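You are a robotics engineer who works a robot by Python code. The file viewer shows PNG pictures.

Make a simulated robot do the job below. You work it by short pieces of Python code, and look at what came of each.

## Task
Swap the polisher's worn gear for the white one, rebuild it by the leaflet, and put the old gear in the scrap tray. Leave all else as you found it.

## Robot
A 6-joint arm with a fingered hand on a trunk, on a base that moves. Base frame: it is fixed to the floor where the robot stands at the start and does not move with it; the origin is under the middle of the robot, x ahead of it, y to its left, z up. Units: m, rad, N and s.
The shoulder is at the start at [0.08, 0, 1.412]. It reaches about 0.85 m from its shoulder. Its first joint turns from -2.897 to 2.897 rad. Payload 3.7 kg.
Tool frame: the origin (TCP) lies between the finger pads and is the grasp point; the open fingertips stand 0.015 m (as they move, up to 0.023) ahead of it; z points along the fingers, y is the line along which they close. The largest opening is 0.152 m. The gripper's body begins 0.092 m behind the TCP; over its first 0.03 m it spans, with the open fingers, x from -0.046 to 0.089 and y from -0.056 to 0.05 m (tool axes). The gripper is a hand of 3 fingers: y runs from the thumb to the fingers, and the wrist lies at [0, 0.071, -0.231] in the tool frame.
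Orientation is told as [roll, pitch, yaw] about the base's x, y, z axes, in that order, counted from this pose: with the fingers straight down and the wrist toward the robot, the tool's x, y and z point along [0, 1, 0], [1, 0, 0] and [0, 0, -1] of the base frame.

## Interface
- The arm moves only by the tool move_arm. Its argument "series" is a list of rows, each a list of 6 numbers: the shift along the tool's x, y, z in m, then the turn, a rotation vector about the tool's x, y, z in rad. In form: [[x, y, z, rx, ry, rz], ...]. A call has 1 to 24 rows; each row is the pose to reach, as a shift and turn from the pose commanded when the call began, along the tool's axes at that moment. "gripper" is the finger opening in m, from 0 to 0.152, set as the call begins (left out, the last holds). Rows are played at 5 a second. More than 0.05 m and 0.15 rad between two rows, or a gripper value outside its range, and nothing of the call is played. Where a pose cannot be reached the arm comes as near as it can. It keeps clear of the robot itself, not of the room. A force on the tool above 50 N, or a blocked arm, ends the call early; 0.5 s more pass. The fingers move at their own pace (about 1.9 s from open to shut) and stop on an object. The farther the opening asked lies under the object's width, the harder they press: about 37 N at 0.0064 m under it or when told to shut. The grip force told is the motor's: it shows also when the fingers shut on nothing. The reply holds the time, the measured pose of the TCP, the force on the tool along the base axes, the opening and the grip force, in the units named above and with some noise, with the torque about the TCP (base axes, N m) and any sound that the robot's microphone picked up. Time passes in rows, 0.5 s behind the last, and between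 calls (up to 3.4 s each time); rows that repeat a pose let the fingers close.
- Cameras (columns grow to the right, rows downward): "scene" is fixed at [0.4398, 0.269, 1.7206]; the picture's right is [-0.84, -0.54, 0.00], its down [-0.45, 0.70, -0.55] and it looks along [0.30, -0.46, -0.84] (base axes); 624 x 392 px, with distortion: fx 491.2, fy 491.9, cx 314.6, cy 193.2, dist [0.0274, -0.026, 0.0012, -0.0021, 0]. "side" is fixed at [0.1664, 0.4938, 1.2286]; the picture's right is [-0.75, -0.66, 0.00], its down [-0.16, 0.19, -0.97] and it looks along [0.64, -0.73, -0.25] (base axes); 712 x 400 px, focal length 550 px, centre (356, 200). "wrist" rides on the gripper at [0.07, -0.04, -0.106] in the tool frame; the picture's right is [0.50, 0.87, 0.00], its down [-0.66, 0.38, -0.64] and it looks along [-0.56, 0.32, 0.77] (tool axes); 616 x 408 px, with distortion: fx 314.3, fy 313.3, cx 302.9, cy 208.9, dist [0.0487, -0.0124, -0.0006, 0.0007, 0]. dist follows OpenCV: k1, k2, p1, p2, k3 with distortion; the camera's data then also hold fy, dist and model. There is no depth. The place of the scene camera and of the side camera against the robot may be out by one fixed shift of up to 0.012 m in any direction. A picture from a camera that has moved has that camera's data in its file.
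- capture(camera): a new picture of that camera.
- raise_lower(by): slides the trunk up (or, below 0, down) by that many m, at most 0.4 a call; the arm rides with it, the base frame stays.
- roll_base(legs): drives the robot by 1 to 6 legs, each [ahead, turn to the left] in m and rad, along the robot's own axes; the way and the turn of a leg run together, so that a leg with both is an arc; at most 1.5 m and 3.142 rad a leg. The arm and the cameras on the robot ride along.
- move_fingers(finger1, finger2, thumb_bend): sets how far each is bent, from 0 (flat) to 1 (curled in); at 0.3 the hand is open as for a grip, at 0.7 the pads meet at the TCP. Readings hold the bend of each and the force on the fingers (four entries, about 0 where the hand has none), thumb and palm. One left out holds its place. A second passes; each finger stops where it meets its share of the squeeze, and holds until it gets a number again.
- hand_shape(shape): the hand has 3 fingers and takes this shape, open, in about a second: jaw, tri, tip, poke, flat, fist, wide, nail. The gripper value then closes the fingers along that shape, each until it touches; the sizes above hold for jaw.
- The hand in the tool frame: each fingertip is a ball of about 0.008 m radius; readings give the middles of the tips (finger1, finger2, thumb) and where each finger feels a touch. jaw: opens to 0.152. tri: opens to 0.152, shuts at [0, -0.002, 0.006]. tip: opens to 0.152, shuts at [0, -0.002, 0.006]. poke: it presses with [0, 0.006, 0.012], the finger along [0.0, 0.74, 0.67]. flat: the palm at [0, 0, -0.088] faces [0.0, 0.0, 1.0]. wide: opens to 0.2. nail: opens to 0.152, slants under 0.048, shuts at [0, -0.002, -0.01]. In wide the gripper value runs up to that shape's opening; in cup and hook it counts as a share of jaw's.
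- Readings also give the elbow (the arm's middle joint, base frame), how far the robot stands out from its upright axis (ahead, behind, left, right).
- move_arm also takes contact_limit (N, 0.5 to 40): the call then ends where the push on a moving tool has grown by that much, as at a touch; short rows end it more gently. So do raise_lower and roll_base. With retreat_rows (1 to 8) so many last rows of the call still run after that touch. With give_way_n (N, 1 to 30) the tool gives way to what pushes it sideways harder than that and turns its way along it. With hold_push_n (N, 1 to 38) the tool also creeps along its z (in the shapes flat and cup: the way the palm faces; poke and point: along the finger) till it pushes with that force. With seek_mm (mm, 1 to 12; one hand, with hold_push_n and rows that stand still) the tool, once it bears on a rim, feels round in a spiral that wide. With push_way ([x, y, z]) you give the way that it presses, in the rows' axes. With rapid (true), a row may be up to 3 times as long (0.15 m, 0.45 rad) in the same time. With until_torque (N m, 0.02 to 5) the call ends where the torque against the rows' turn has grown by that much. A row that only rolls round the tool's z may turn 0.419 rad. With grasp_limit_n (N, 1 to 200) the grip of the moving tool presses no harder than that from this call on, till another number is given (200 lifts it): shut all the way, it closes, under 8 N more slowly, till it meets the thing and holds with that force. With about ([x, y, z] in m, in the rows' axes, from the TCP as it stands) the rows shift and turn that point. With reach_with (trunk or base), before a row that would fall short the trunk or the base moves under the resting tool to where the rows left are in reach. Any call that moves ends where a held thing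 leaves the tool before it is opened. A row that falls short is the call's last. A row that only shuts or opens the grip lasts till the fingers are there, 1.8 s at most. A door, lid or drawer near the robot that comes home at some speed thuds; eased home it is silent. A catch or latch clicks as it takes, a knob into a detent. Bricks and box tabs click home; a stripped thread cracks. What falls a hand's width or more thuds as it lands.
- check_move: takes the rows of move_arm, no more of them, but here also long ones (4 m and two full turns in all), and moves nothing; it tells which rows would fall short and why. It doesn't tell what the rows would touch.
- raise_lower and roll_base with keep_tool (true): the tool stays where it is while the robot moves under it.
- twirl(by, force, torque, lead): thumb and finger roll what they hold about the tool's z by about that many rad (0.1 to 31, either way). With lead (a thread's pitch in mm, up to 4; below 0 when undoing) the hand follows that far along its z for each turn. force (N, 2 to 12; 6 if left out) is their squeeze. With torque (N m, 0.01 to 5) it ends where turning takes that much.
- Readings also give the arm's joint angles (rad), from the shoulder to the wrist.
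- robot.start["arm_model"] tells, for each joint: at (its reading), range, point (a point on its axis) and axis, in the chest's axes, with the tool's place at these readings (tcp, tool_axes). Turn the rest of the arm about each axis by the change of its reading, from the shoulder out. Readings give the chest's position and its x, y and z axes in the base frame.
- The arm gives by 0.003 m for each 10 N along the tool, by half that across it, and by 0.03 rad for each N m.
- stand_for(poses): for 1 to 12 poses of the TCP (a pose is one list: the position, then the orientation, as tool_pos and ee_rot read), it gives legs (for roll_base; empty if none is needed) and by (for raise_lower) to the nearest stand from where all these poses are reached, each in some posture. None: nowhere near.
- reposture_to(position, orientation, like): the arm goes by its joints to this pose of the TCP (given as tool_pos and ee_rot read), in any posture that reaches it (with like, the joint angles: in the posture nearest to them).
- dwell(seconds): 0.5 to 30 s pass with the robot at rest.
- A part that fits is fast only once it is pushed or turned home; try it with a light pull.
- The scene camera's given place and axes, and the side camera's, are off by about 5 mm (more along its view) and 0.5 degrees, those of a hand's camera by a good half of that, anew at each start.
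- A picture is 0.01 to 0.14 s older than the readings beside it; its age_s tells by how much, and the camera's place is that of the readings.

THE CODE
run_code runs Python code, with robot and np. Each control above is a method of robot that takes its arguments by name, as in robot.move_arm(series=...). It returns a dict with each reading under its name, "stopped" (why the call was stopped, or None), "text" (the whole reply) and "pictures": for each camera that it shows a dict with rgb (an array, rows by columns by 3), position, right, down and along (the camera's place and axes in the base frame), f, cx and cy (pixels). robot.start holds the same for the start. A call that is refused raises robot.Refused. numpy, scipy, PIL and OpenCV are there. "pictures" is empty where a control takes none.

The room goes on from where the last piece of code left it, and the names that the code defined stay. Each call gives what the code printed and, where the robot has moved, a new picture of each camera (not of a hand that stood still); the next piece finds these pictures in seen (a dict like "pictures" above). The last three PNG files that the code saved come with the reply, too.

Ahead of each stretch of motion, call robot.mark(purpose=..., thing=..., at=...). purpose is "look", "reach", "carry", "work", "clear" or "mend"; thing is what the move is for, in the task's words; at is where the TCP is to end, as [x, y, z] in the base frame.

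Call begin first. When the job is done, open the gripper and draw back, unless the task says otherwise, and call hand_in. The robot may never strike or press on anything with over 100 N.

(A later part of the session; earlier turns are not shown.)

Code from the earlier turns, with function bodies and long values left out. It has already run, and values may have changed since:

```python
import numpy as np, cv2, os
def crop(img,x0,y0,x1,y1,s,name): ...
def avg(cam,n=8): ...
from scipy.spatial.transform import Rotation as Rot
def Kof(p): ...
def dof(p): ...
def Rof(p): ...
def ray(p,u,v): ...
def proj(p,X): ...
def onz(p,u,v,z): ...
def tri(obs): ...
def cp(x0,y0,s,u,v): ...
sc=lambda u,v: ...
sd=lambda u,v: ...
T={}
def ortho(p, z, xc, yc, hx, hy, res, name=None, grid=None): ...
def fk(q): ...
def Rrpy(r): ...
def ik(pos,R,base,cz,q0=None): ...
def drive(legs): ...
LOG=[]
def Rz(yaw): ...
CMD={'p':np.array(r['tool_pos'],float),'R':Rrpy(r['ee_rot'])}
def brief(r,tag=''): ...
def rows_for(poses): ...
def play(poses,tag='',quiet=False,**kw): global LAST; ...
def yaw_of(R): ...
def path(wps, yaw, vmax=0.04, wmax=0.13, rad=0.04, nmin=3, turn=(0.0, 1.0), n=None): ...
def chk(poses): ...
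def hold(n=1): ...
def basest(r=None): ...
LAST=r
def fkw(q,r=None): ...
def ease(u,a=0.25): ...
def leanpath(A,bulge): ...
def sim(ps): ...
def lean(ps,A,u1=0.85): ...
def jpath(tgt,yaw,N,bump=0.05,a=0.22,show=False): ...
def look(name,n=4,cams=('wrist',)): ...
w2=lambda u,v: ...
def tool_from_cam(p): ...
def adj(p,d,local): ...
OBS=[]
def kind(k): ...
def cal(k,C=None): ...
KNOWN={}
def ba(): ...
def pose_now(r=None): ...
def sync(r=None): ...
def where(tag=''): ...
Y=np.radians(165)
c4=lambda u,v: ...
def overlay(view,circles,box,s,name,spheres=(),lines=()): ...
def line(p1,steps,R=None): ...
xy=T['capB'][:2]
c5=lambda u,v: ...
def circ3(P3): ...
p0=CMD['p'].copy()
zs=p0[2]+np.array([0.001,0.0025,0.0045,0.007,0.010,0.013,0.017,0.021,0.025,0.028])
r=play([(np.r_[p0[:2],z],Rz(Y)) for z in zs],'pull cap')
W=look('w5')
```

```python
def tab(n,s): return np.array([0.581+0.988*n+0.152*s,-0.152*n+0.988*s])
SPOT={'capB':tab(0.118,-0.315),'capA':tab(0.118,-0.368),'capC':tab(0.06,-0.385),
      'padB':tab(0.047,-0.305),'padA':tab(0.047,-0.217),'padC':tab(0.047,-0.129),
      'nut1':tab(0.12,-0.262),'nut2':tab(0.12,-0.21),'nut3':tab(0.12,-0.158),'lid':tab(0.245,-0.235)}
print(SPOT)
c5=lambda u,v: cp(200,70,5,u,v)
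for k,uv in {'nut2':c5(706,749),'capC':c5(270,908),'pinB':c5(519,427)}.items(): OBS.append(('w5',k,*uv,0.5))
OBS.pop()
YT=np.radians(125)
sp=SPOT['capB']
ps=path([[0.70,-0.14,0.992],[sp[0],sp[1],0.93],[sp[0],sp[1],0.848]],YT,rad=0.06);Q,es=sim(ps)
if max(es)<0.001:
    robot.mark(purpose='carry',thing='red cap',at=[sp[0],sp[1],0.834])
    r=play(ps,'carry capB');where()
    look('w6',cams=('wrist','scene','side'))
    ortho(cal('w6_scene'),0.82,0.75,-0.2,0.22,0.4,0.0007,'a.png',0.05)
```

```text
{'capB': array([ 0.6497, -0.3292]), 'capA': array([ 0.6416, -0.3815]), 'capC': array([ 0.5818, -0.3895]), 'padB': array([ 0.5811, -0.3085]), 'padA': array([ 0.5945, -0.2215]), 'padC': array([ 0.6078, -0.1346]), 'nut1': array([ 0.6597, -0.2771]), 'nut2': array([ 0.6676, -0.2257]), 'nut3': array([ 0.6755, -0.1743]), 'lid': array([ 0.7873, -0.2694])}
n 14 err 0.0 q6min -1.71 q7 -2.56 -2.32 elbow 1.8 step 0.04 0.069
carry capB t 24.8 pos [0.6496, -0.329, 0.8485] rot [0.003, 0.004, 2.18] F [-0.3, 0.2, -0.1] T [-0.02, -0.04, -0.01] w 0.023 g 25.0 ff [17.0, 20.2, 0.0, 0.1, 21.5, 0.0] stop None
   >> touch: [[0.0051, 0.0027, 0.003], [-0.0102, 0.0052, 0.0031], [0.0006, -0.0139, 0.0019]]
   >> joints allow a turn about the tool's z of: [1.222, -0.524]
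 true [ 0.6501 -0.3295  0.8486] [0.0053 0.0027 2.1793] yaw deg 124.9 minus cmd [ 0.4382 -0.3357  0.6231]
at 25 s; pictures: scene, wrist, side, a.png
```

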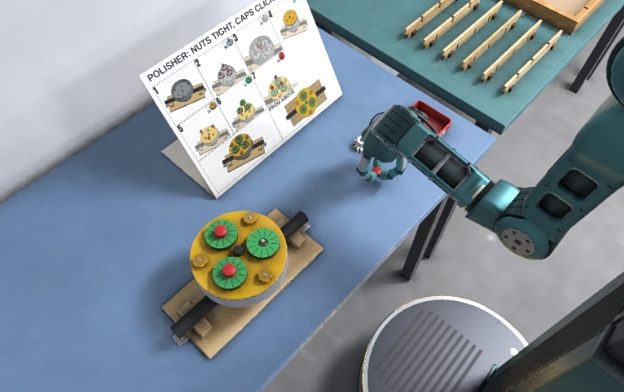

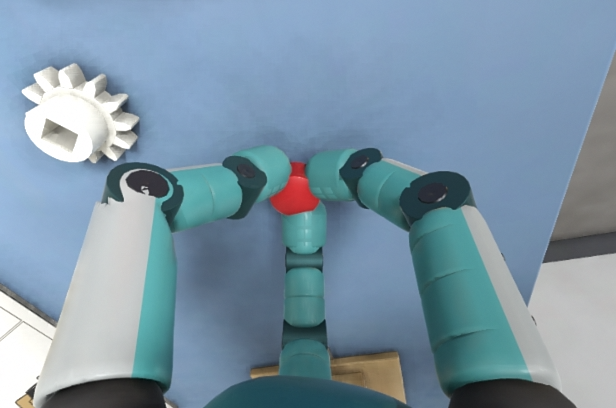

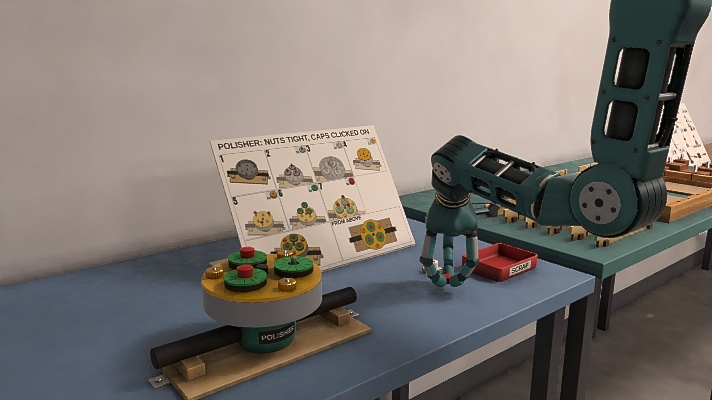

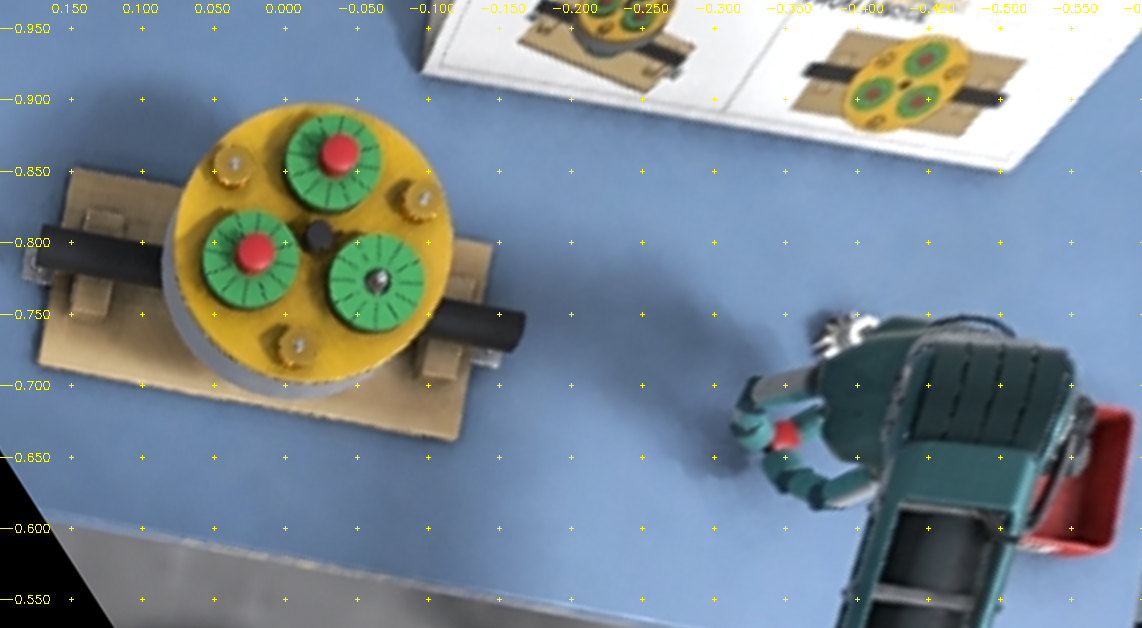

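```python
zs=[0.845,0.842,0.840]+list(np.arange(0.8385,0.823,-0.0015))
r=play([(np.r_[sp,z],Rz(YT)) for z in zs],'set capB',contact_limit=4,grasp_limit_n=12);where();print(r['fingertips'])
W=look('w7');crop(W['rgb'],200,90,420,310,5,'a.png')
```

```text
set capB t 27.4 pos [0.6505, -0.3293, 0.8333] rot [0.003, 0.004, 2.18] F [0.9, -1.5, 1.4] T [-0.02, -0.01, -0.02] w 0.0229 g 11.6 ff [5.8, 9.8, 0.1, 0.1, 9.6, 0.1] stop stopped in row 11: the force on the tool changed by as much as was asked; the commanded pose now lies on the row's line, as far along as the tool got
   >> touch: [[0.0058, 0.0038, 0.0038], [-0.0098, 0.0046, 0.0047], [-0.0007, -0.0132, 0.0022]]
   >> joints allow a turn about the tool's z of: [1.396, -0.524]
   >> stopped in row 11: the force on the tool changed by as much as was asked; the commanded pose now lies on the row's line, as far along as the tool got
 true [ 0.6501 -0.3295  0.834 ] [0.0038 0.004  2.181 ] yaw deg 125.0 minus cmd [0. 0. 0.]
[[0.0093, 0.0051, 0.0043], [-0.013, 0.0075, 0.0045], [0.0003, -0.0159, 0.0031]]
at 27 s; pictures: scene, wrist, side, a.png
```

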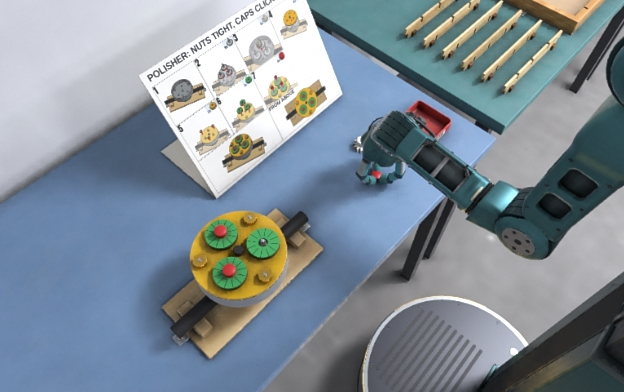

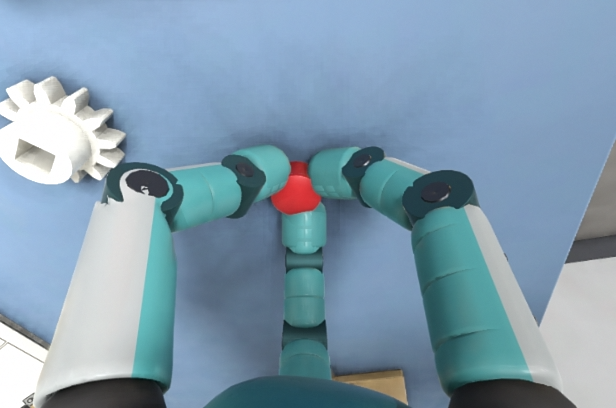

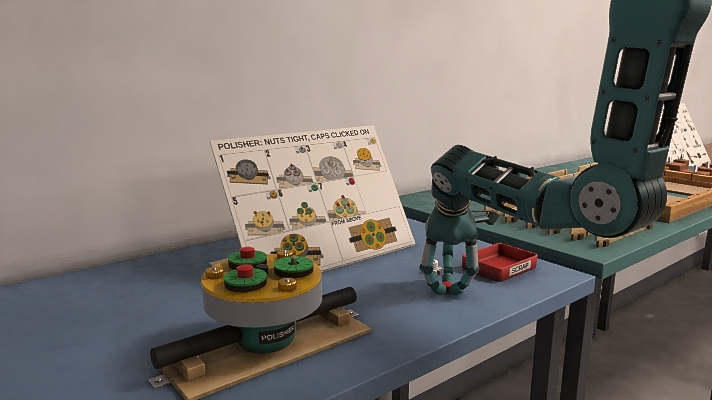

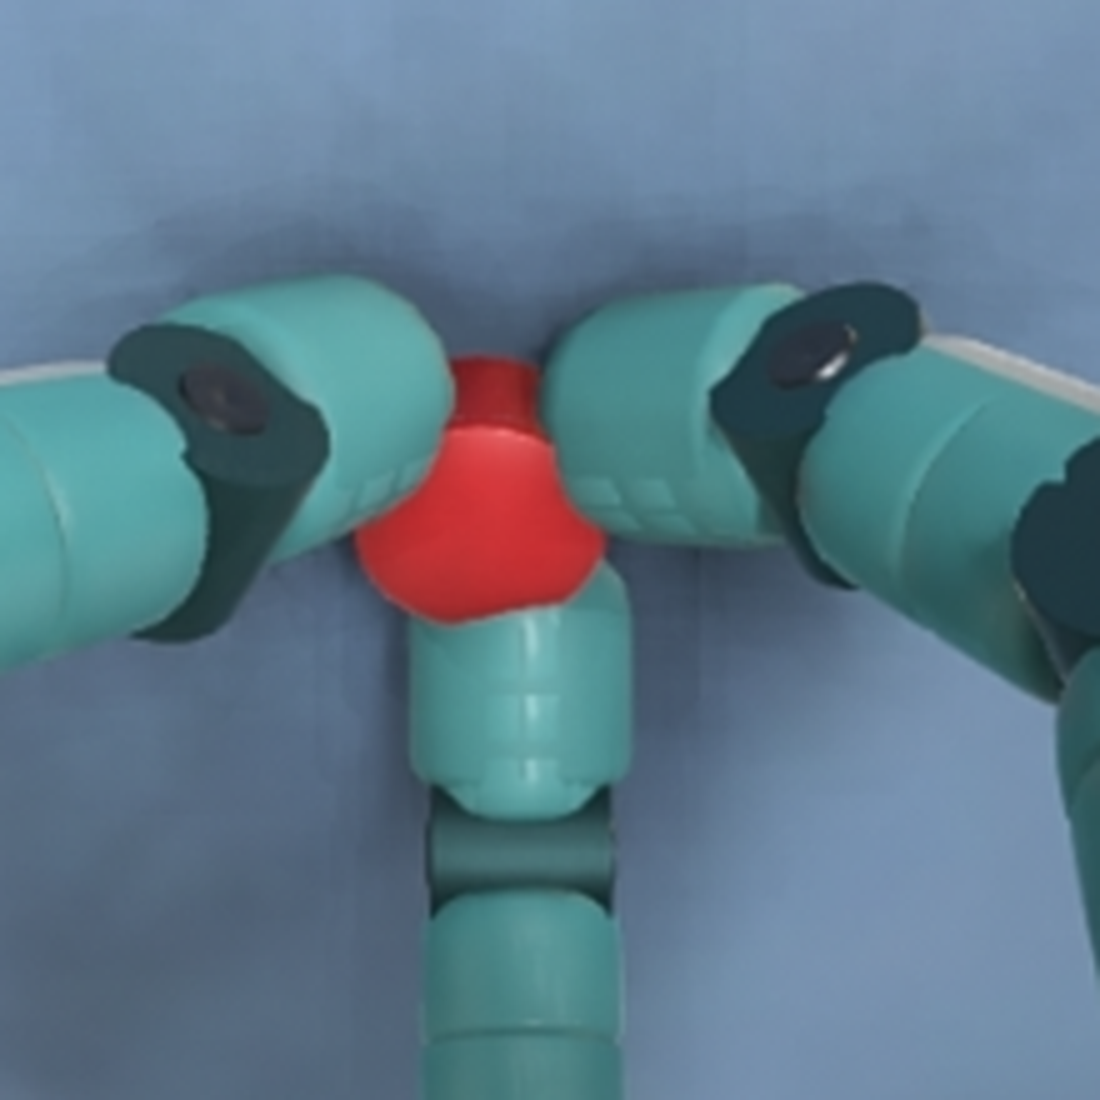

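```python
ZT=0.820
def release_rows(n=3,rise=0.0015):
    return [(CMD['p']+[0,0,rise*(i+1)/n],CMD['R'].copy()) for i in range(n)]
def after(pre,fn):
    keep=dict(CMD);CMD['p'],CMD['R']=pre[-1][0].copy(),pre[-1][1].copy()
    try: ps=fn()
    finally: CMD.update(keep)
    return pre+ps
def run(ps,tag,**kw):
    Q,es=sim(ps);assert max(es)<0.001,np.round(es,3)
    return play(ps,tag,**kw)
PLACED={'capB':(CMD['p'].copy(),YT)}
robot.mark(purpose='clear',thing='red cap',at=(CMD['p']+[0,0,0.002]).tolist())
r=play(release_rows(2),'release',gripper=0.034);print(r['fingertips'])
W=look('w8');crop(W['rgb'],200,90,420,310,4,'a.png')
g=np.r_[T['capA'][:2],0.9645]
robot.mark(purpose='reach',thing='red cap',at=g.tolist())
ps=path([CMD['p']+[0,0,0.07],[0.74,-0.15,0.995],[g[0],g[1],0.995],g],Y,rad=0.06,turn=(0.15,0.85))
r=run(ps,'to capA');where();print(r['fingertips'])
W=look('w9');crop(W['rgb'],200,90,420,310,4,'b.png')
```

```text
release t 28.9 pos [0.6507, -0.3293, 0.8342] rot [0.003, 0.006, 2.18] F [-0.6, -0.6, 0.3] T [0.02, 0.01, 0.02] w 0.0303 g 0.1 ff [0.0, 0.4, 0.1, 0.0, 0.5, 0.0] stop None
   >> touch: [-, [-0.0126, 0.0055, 0.0034], [-0.0018, -0.0121, 0.0036]]
   >> joints allow a turn about the tool's z of: [1.396, -0.524]
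[[0.0132, 0.0073, 0.0044], [-0.0179, 0.011, 0.0037], [0.0006, -0.0201, 0.0045]]
n 17 err 0.0 q6min -1.67 q7 -2.51 -2.3 elbow 1.37 step 0.038 0.082
to capA t 32.7 pos [0.7967, 0.009, 0.9638] rot [0.002, 0.0, 2.876] F [-0.7, 0.2, 3.0] T [0.01, -0.03, 0.0] w 0.03 g 0.0 ff [0.2, 1.4, 0.0, 0.0, 1.2, 0.1] stop None
   >> touch: [-, [-0.0109, 0.006, 0.005], [-0.0012, -0.0114, 0.0051]]
   >> joints allow a turn about the tool's z of: [1.571, -0.524]
 true [0.7964 0.0081 0.9645] [-0.0002 -0.0002  2.8778] yaw deg 164.9 minus cmd [-1.1111 -0.4693  0.0204]
[[0.014, 0.0077, 0.0034], [-0.017, 0.0099, 0.0043], [0.0, -0.0189, 0.003]]
at 33 s; pictures: scene, wrist, side, a.png, b.png
```

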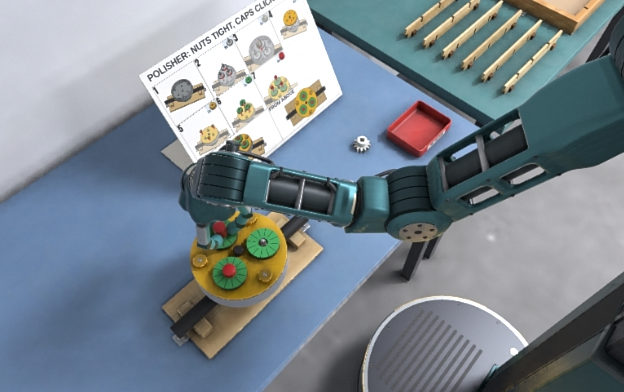

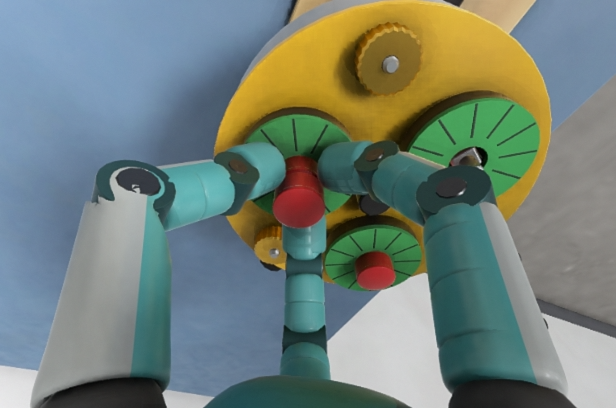

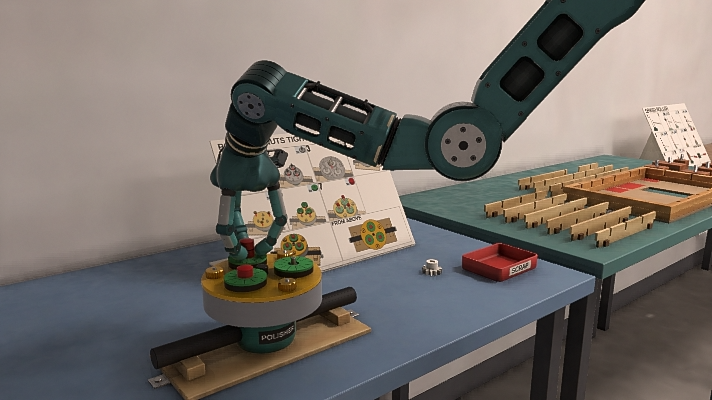

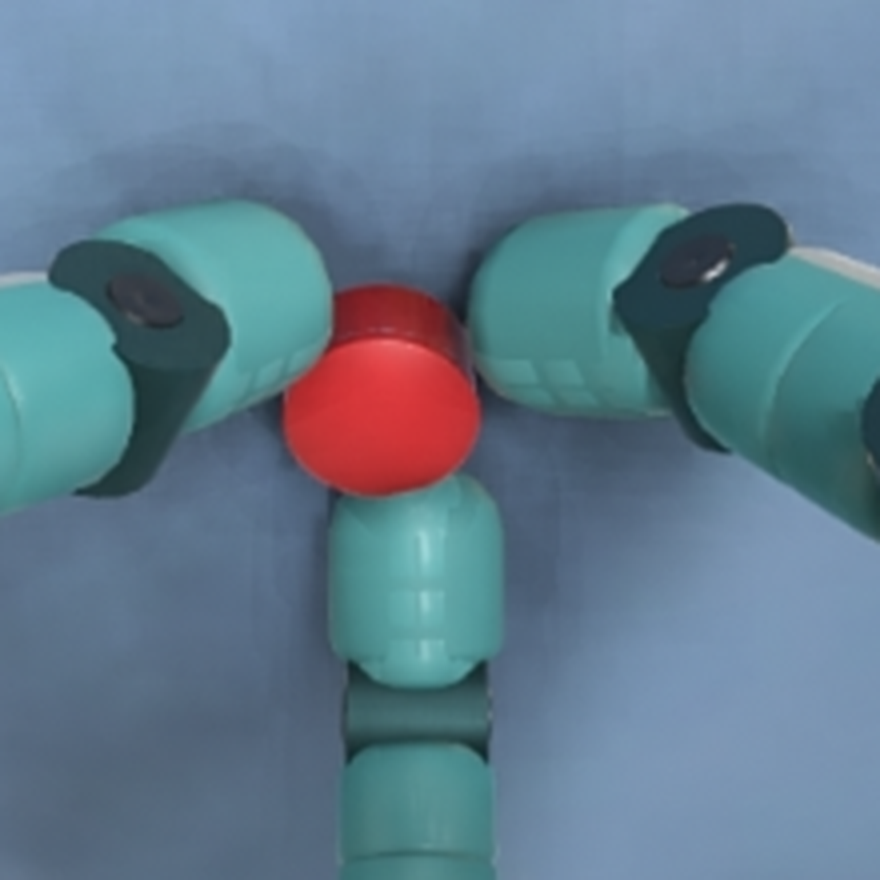

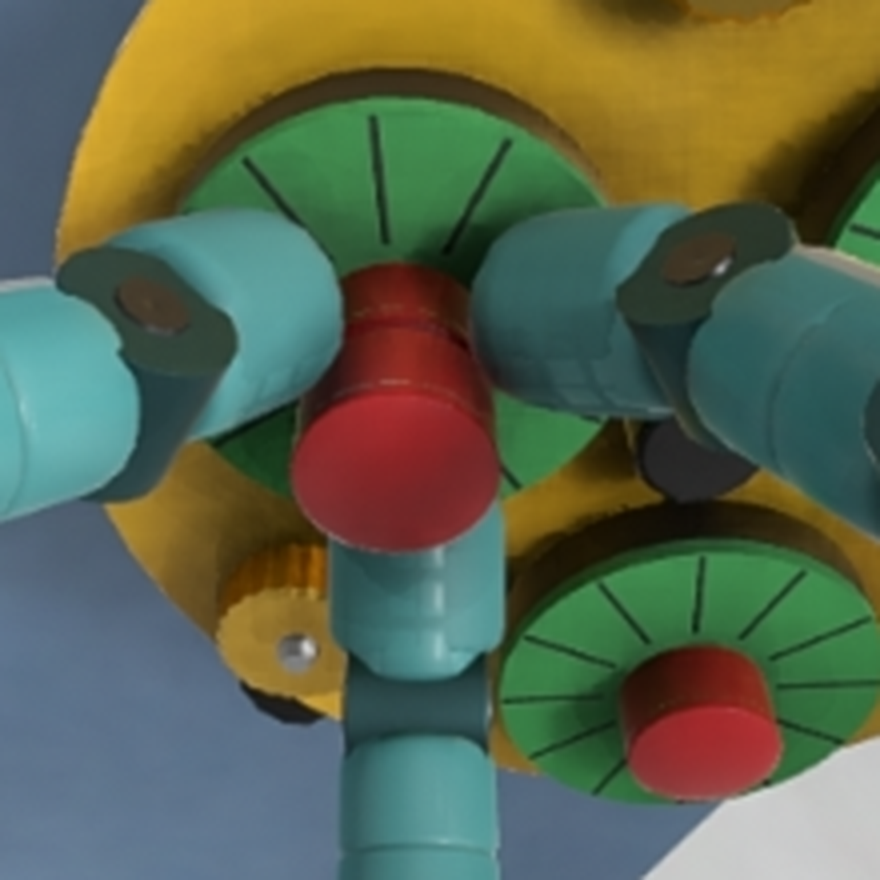

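```python
robot.mark(purpose='mend',thing='red cap',at=[g[0],g[1],0.9735])
p0=CMD['p'].copy()
r=play([(p0+[0,0,dz],Rz(Y)) for dz in (0,0,0.001,0.004,0.0075,0.009)],'open, rise',gripper=0.042);where();print(r['fingertips'])
W=look('w10');crop(W['rgb'],200,90,420,310,4,'b.png')
```

```text
open, rise t 34.7 pos [0.7971, 0.0078, 0.9732] rot [0.002, 0.0, 2.876] F [-0.4, -0.4, -0.1] T [0.0, 0.01, 0.02] w 0.0428 g 0.0 ff [0.1, 0.0, 0.0, 0.0, 0.1, 0.0] stop None
   >> joints allow a turn about the tool's z of: [1.745, -0.524]
 true [0.7967 0.0079 0.9723] [-0.0001 -0.0003  2.8778] yaw deg 164.9 minus cmd [-0.8304 -0.6754 -1.1803]
[[0.0252, 0.0148, 0.0058], [-0.0247, 0.0139, 0.0063], [-0.0005, -0.0286, 0.0056]]
at 35 s; pictures: scene, wrist, side, b.png
```

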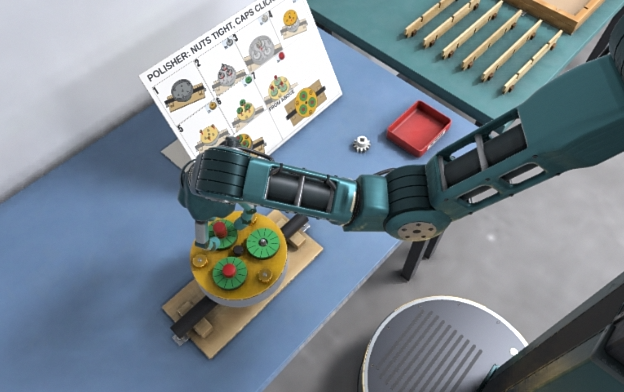

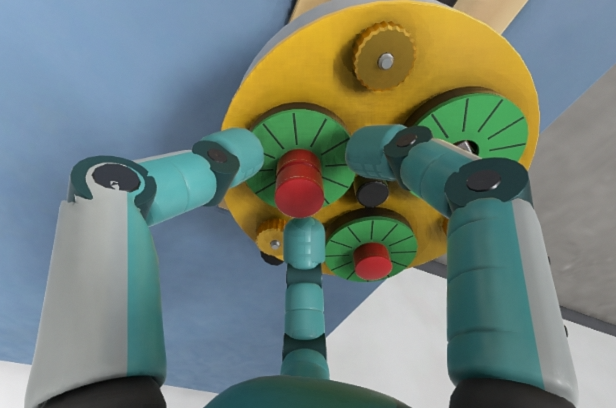

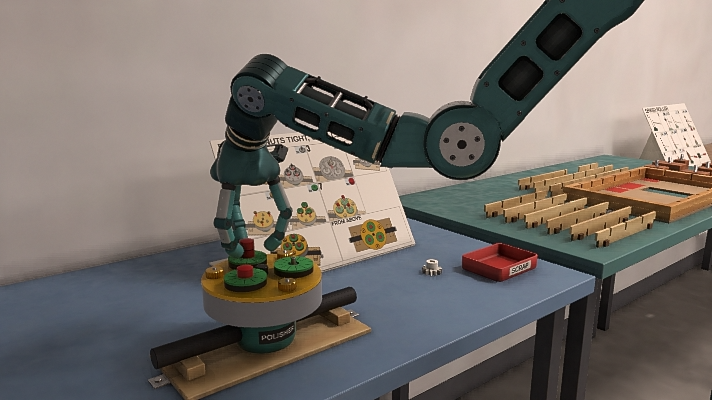

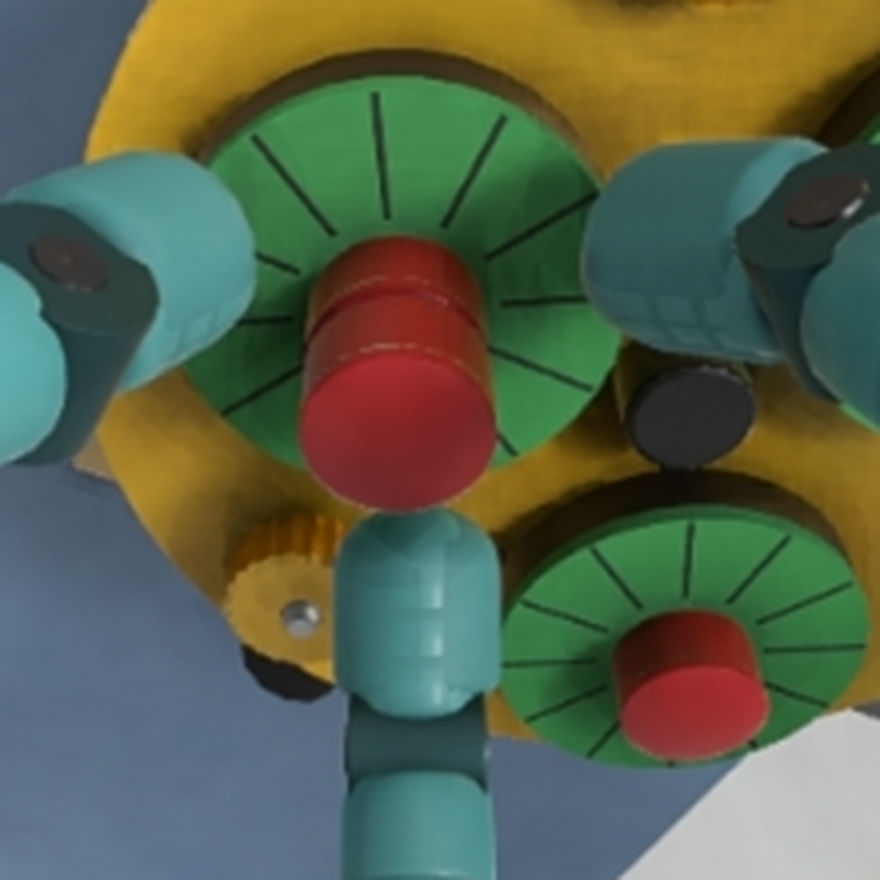

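```python
def stud_uv(view,X,rad=7):
    # middle of the grey stud end near where the fit puts it
    p=cal(view);u,v=proj(p,X)[0];im=p['rgb'].astype(float);ui,vi=int(round(u)),int(round(v))
    for it in range(2):
        sub=im[vi-rad-3:vi+rad+4,ui-rad-3:ui+rad+4];w=np.clip((sub[...,2]/(sub[...,0]+1)-0.5)/0.4,0,1)
        yy,xx=np.mgrid[vi-rad-3:vi+rad+4,ui-rad-3:ui+rad+4];u,v=(w*xx).sum()/w.sum(),(w*yy).sum()/w.sum();ui,vi=int(round(u)),int(round(v))
    return u,v
c4=lambda u,v: cp(200,90,4,u,v)
for k,uv in {'nut1':c4(301,617),'knob':c4(692,414),'capC':c4(692,711)}.items(): OBS.append(('w10',k,*uv,0.5))
for vw in ('w3','w5','w9','w10'):
    uv=stud_uv(vw,T['nut3']);print(vw,uv,proj(cal(vw),T['nut3']));OBS.append((vw,'nut3',uv[0],uv[1]+0.7,0.6))
print(stud_uv('w2',T['nut3']),cp(130,10,4,304,216))
ba()
X=onz(cal('w10'),*c4(399,433),0.9716);print('stack top',X)
a,Rt=pose_now();print('tcp px',proj(cal('w10'),a+Rt@[0,0,0.006]))
```

```text
w3 (np.float64(194.8686325555217), np.float64(80.66977535803734)) [[193.7334  79.2817]]
w5 (np.float64(212.93647095640688), np.float64(62.60014640095824)) [[212.7297  65.0706]]
w9 (np.float64(390.5832686050619), np.float64(63.728934391041584)) [[393.4581  64.6719]]
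w10 (np.float64(385.76860417784155), np.float64(60.59772260216112)) [[389.6038  59.4953]]
(np.float64(205.45277947282), np.float64(63.35053601970013)) (205.625, 63.625)
{'S': array([-0.0066,  0.0035,  0.0078,  0.0043, -0.0028,  0.0022]), 'D': array([-0.005 ,  0.0013,  0.0056, -0.0022, -0.0023, -0.0035]), 'W': array([-0.0003, -0.0004, -0.0056,  0.0053,  0.0003,  0.0006])} cost 33.96153994266331 Wsig [0.0009 0.0011 0.001  0.0056 0.0033 0.0025]
 board_f [0.7163 0.1756 0.8236] [0.0019 0.0015 0.0022]
 board_r [ 0.6604 -0.1169  0.8252] [0.0017 0.002  0.0023]
    capA [0.7991 0.0096 0.9589] [0.0009 0.0007 0.0012]
    capB [ 0.7252 -0.0164  0.9594] [0.0007 0.0006 0.0008]
    capC [0.7396 0.0604 0.9598] [0.0007 0.0007 0.0012]
    gear [ 0.7306 -0.3968  0.8398] [0.0027 0.0043 0.0035]
    knob [0.7544 0.0184 0.945 ] [0.0007 0.0007 0.0012]
   leafR [ 0.8545 -0.5157  0.8179] [0.0041 0.0062 0.0046]
  leafTL [ 1.0681 -0.1209  1.0842] [0.0041 0.0027 0.0027]
    nut1 [0.7985 0.0698 0.9466] [0.0008 0.0008 0.0012]
    nut2 [0.6876 0.0303 0.9464] [0.0007 0.0008 0.0011]
    nut3 [ 0.7769 -0.0465  0.946 ] [0.0007 0.0006 0.0011]
   tray1 [ 0.6011 -0.4401  0.8415] [0.0028 0.0045 0.0036]
   tray2 [ 0.6947 -0.4542  0.8437] [0.0028 0.0048 0.0037]
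   tray3 [ 0.673  -0.5741  0.845 ] [0.0033 0.0062 0.0044]
   tray4 [ 0.5805 -0.5602  0.8436] [0.003  0.0058 0.0043]
large [('D0', 'knob', [2.4, 0.6]), ('w2', 'capC', [0.7, 2.6]), ('w3', 'knob', [-0.8, -2.7]), ('w3', 'capC', [-0.3, -2.4]), ('w5', 'nut2', [-0.6, 2.3]), ('w3', 'nut3', [-0.7, -3.5]), ('w5', 'nut3', [-0.0, 2.9]), ('w10', 'nut3', [0.9, -2.4])]
stack top [0.7978 0.0112 0.9716]
tcp px [[303.711 185.755]]
at 35 s; pictures: none, as the robot has not moved
```

```python
r=play([(np.array([0.7987,0.0098,0.9738]),Rz(Y))]*6,'grip capB',gripper=0.0,grasp_limit_n=10);where();print(r['fingertips'])
W=look('w11');crop(W['rgb'],200,90,420,310,4,'b.png')
```

```text
grip capB t 36.4 pos [0.7985, 0.0085, 0.9731] rot [0.004, 0.0, 2.876] F [-0.5, -0.3, 0.7] T [0.03, 0.01, -0.01] w 0.0199 g 9.7 ff [7.4, 7.6, 0.0, 0.0, 8.0, 0.0] stop None
   >> mean force: [0.24, -0.01, 0.06]
   >> touch: [[0.0089, 0.0032, 0.0048], [-0.0105, 0.0037, 0.0053], [0.0011, -0.011, 0.0048]]
   >> joints allow a turn about the tool's z of: [1.571, -0.524]
 true [0.7988 0.009  0.9714] [0.0009 0.0008 2.877 ] yaw deg 164.8 minus cmd [ 0.1135 -0.8067 -2.3979]
[[0.0126, 0.0079, 0.0048], [-0.0144, 0.0075, 0.0054], [-0.0004, -0.0162, 0.006]]
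at 36 s; pictures: scene, wrist, side, b.png
```

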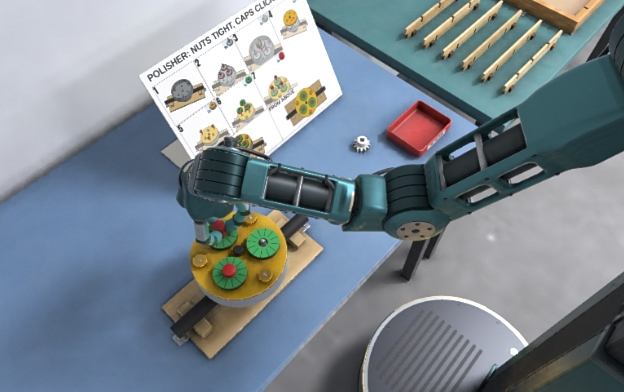

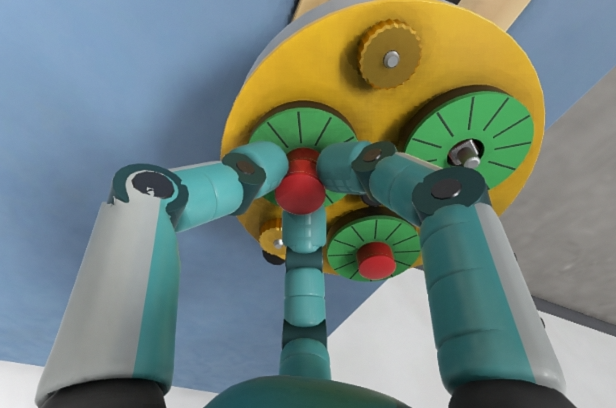

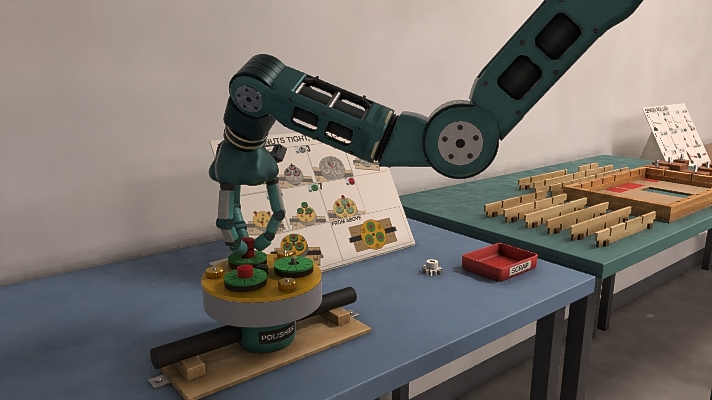

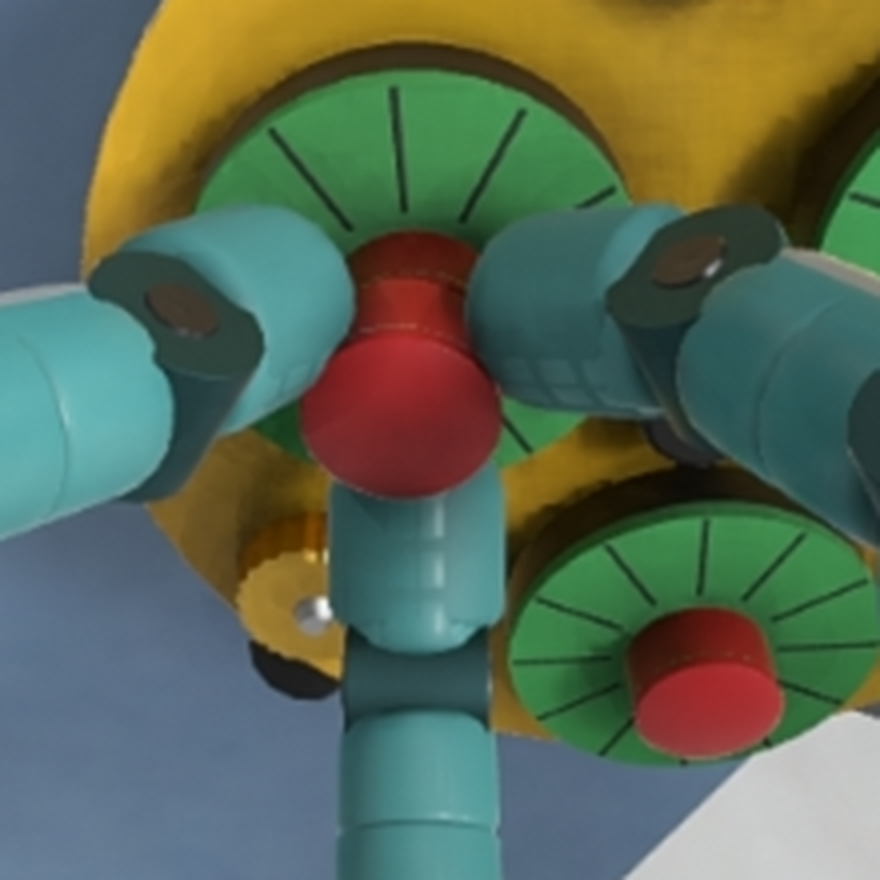

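```python
import re
def play(poses,tag='',quiet=False,**kw):
    global LAST
    start=(CMD['p'].copy(),CMD['R'].copy())
    r=robot.move_arm(series=rows_for(poses),**kw); LAST=r
    pm=np.array(r['tool_pos'],float)
    if 'wrist' in r['pictures']: pm=(pm+pose_now(r)[0])/2
    if r['stopped']:
        m=re.search(r'row (\d+)',r['stopped']);k=int(m.group(1))-1 if m else len(poses)-1
        if "row's line" in r['stopped']:
            a=start if k==0 else poses[k-1];bb=poses[k];d=bb[0]-a[0];L=np.linalg.norm(d)
            CMD['p']=a[0]+d*((pm-a[0])@d)/max(L*L,1e-12) if L>1e-6 else a[0].copy();CMD['R']=bb[1]
        else: CMD['p']=pm;CMD['R']=Rrpy(r['ee_rot'])
    elif 'hold_push_n' in kw or 'give_way_n' in kw: CMD['p']=pm;CMD['R']=poses[-1][1]
    else: CMD['p']=np.array(poses[-1][0],float);CMD['R']=poses[-1][1]
    LOG.append((tag,{k:v for k,v in r.items() if k!='pictures'},CMD['p'].copy(),CMD['R'].copy(),pm))
    brief(r,tag);print('    read-cmd mm',((pm-CMD['p'])*1000).round(1),'mrad',(Rot.from_matrix(Rrpy(r['ee_rot'])@CMD['R'].T).as_rotvec()*1000).round(0),'tips',r['fingertips'])
    return r
_brief=brief
def brief(r,tag=''):
    print(tag,'t',r['clock'],'pos',r['tool_pos'],'rot',r['ee_rot'],'F',r['contact_force'],'T',r['wrist_torque'],'w',r['grip_width'],'g',r['gripper_force'],'ff',r['finger forces'],'stop',r['stopped'])
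    known=('clock','tool_pos','ee_rot','contact_force','wrist_torque','grip_width','gripper_force','shape','bend','finger forces','fingertips','joint angles','elbow','trunk travel','robot x','stands out','chest','joints allow','stopped in')
    for l in r['text'].split('\n'):
        if not l.startswith(known): print('   >>',l)
def to_table(sp,z,yaw,up=0.03,zt=None):
    p=CMD['p'];zt=zt or p[2]+up
    mid=np.array([0.5*(p[0]+sp[0]),min(-0.10,0.35*p[1]+0.65*sp[1]),zt-0.005]) if sp[1]<-0.2 else np.array([0.3*p[0]+0.7*sp[0],0.3*p[1]+0.7*sp[1],zt-0.003])
    ps=path([[p[0],p[1],zt],mid,[sp[0],sp[1],z+0.075],[sp[0],sp[1],z+0.004]],yaw,rad=0.05,turn=(0.15,0.85))
    return ps[:22]+[(np.r_[sp,z+0.0015],ps[-1][1]),(np.r_[sp,z],ps[-1][1])]
sp=SPOT['capB']
robot.mark(purpose='mend',thing='red cap',at=[sp[0],sp[1],0.8345])
r=run(to_table(sp,0.8345,YT,0.025),'carry capB')
r=play(release_rows(3),'release',gripper=0.046)
W=look('w12');crop(W['rgb'],200,90,420,310,4,'a.png')
```

```text
n 19 err 0.0 q6min -1.69 q7 -2.54 -2.3 elbow 1.4 step 0.039 0.081
carry capB t 40.7 pos [0.6491, -0.3298, 0.8352] rot [-0.002, 0.0, 2.18] F [-1.5, 0.6, 3.3] T [-0.05, 0.02, -0.01] w 0.0191 g 9.9 ff [8.0, 8.1, 0.1, 0.0, 12.0, 0.0] stop None
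   >> touch: [[0.0096, 0.0029, 0.0059], [-0.0106, 0.0035, 0.0065], [0.0004, -0.013, 0.0071]]
    read-cmd mm [-0.6 -0.6  0.7] mrad [ 1. -2. -2.] tips [[0.0126, 0.0079, 0.0048], [-0.0144, 0.0075, 0.0054], [0.0, -0.0172, 0.005]]
release t 42.8 pos [0.65, -0.3301, 0.8354] rot [-0.002, -0.002, 2.18] F [-0.8, -0.2, 1.5] T [-0.03, -0.05, -0.04] w 0.0445 g 0.1 ff [0.7, 0.6, 0.0, 0.0, 0.3, 0.0] stop None
   >> touch: [[0.0261, 0.013, 0.0163], [-0.0252, 0.0143, 0.0168], -]
    read-cmd mm [ 0.3 -0.9 -0.6] mrad [ 3. -0. -2.] tips [[0.0259, 0.0155, 0.006], [-0.0262, 0.0152, 0.006], [0.0001, -0.0311, 0.0063]]
at 43 s; pictures: scene, wrist, side, a.png
```

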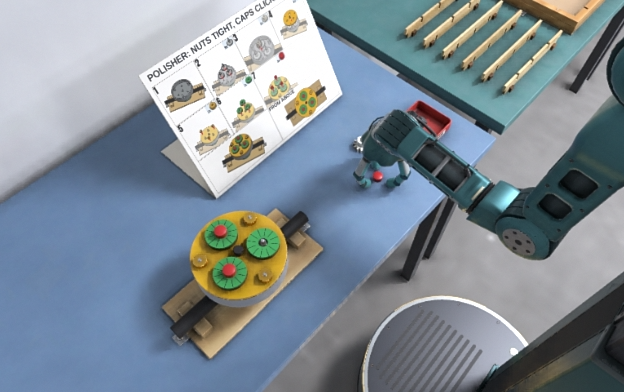

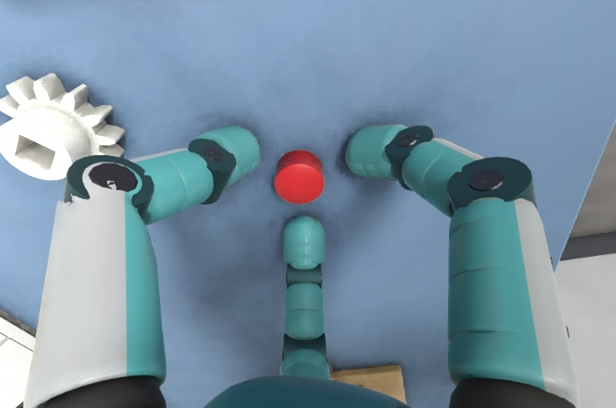

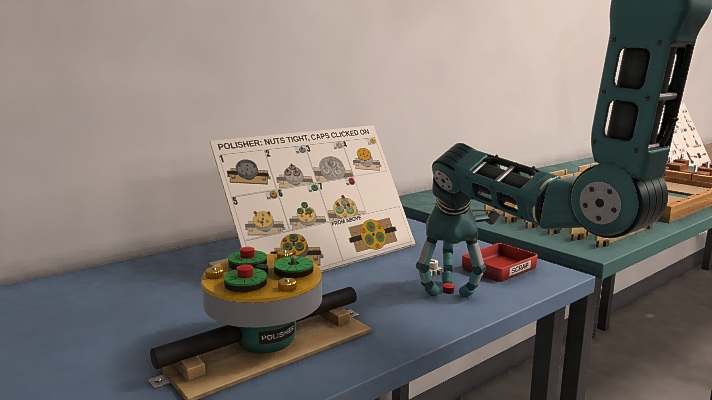

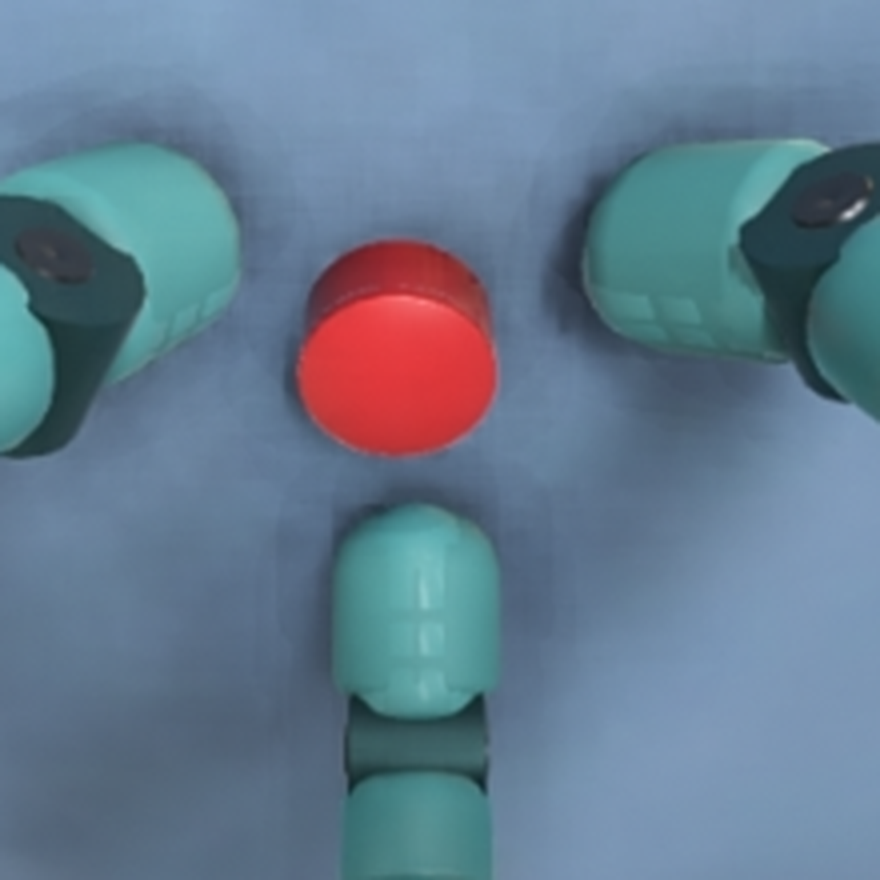

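```python
PLACED['capB']=(CMD['p'].copy(),YT,'w12')
def to_pol(g,yaw,zt=0.995,up=0.07):
    p=CMD['p']
    mid=np.array([0.35*p[0]+0.65*g[0],min(-0.13,0.4*p[1]+0.6*g[1]) if p[1]<-0.2 else 0.7*p[1]+0.3*g[1],zt-0.003])
    if p[1]>=-0.2: mid[0]=0.7*p[0]+0.3*g[0]
    ps=path([p+[0,0,up],mid,[g[0],g[1],zt],np.array(g)+[0,0,0.003]],yaw,rad=0.06,turn=(0.15,0.85))
    return ps[:23]+[(np.array(g,float),ps[-1][1])]
g=np.array([0.7993,0.0100,0.9648])
robot.mark(purpose='reach',thing='red cap',at=g.tolist())
r=run(to_pol(g,Y),'to capA',gripper=0.038)
W=look('w13');crop(W['rgb'],200,90,420,310,4,'a.png')
assert 'touch' not in r
r=play(hold(6),'grip capA',gripper=0.0,grasp_limit_n=18)
W=look('w14');crop(W['rgb'],200,90,420,310,4,'b.png')
```

```text
n 18 err 0.0 q6min -1.65 q7 -2.51 -2.31 elbow 1.36 step 0.038 0.081
to capA t 46.7 pos [0.8, 0.0087, 0.963] rot [0.006, 0.005, 2.877] F [-0.1, -0.5, 0.4] T [0.01, 0.0, -0.01] w 0.0375 g 0.0 ff [0.4, 0.6, 0.0, 0.0, 0.1, 0.0] stop None
   >> touch: [[0.0223, 0.0117, 0.0153], [-0.0237, 0.0118, 0.0158], -]
    read-cmd mm [ 0.7 -1.3 -1.8] mrad [-7. -3. -3.] tips [[0.0236, 0.0146, 0.0069], [-0.0229, 0.0144, 0.0068], [-0.0001, -0.0273, 0.0062]]
Traceback (most recent call last):
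  File "code33", line 13, in <module>
    assert 'touch' not in r
           ^^^^^^^^^^^^^^^^
AssertionError
at 47 s; pictures: scene, wrist, side, a.png
```

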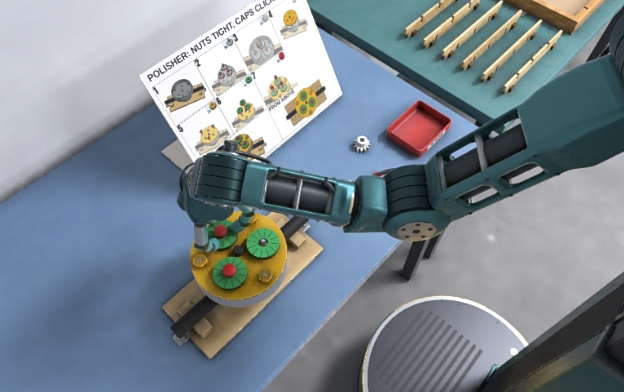

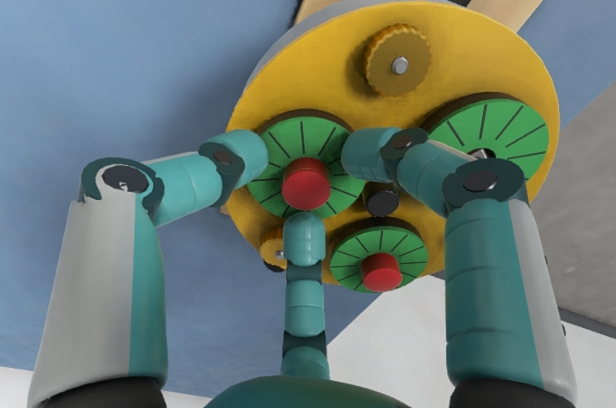

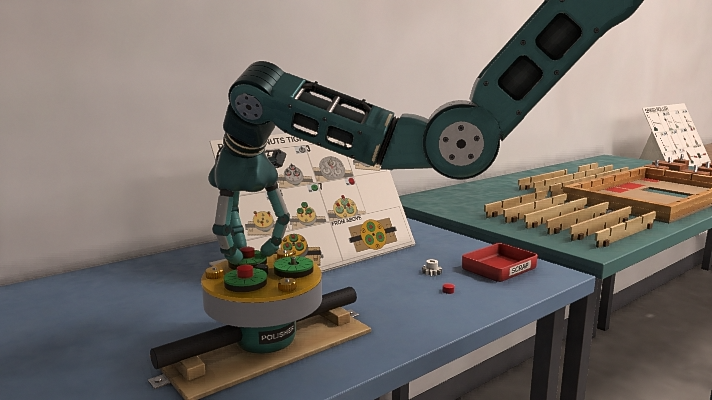

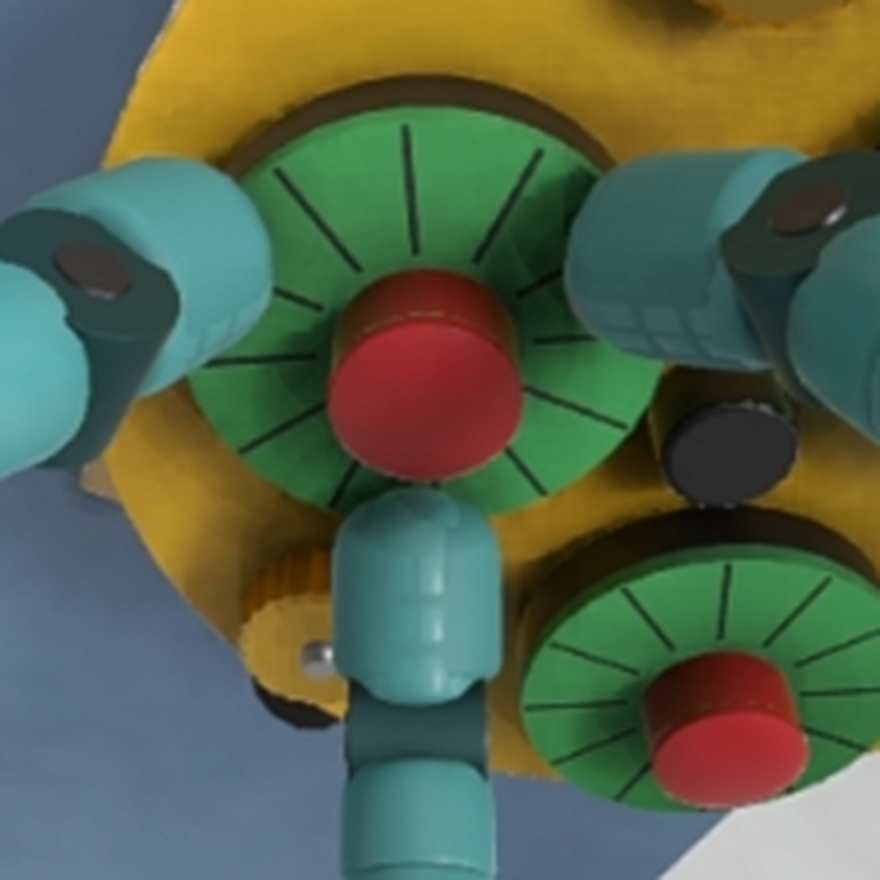

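```python
def gripped(r,fmin=3):
    f=r['finger forces'];return f[0]>fmin and f[1]>fmin and f[4]>fmin
def grip(p,yaw,lim,tag,n=7):
    r=play([(np.array(p,float),Rz(yaw))]*n,tag,gripper=0.0,grasp_limit_n=lim)
    if not gripped(r,0.4*lim): r=play(hold(3),tag+' wait')
    return r
def pull(yaw,dz=(0.001,0.0025,0.0045,0.007,0.010,0.014,0.019,0.024),tag='pull'):
    p0=CMD['p'].copy()
    return play([(p0+[0,0,d],Rz(yaw)) for d in dz],tag)
r=grip(g+[-0.0005,0,0.0005],Y,18,'grip capA')
W=look('w14');crop(W['rgb'],200,90,420,310,4,'a.png')
assert gripped(r,6)
robot.mark(purpose='work',thing='red cap',at=(CMD['p']+[0,0,0.024]).tolist())
r=pull(Y)
W=look('w15');crop(W['rgb'],200,70,420,290,4,'b.png')
```

```text
grip capA t 48.5 pos [0.7989, 0.0089, 0.9639] rot [0.004, 0.005, 2.877] F [0.5, 0.5, 0.2] T [0.05, -0.01, -0.01] w 0.0163 g 12.6 ff [10.6, 14.7, 0.0, 0.1, 13.0, 0.1] stop None
   >> mean force: [0.13, 0.73, 0.63]
   >> touch: [[0.0091, 0.0064, 0.0062], [-0.0109, 0.0056, 0.0072], [-0.0002, -0.0099, 0.0058]]
    read-cmd mm [ 0.1 -1.1 -1.4] mrad [-5. -4. -3.] tips [[0.0145, 0.0079, 0.0062], [-0.0151, 0.0096, 0.0068], [-0.0001, -0.015, 0.0057]]
pull t 50.6 pos [0.801, 0.0095, 0.9906] rot [0.001, 0.002, 2.879] F [0.1, 0.2, 0.6] T [0.03, -0.01, -0.02] w 0.0151 g 18.0 ff [14.7, 16.9, 0.1, 0.0, 15.7, 0.0] stop None
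   >> touch: [[0.0091, 0.0056, 0.0049], [-0.0108, 0.0054, 0.0065], [0.0002, -0.0095, 0.0046]]
   >> heard: pop
    read-cmd mm [ 2.2 -0.5  1.3] mrad [-1. -2. -1.] tips [[0.0124, 0.0064, 0.0044], [-0.0135, 0.0078, 0.0059], [0.0001, -0.0135, 0.0048]]
at 51 s; pictures: scene, wrist, side, a.png, b.png
```

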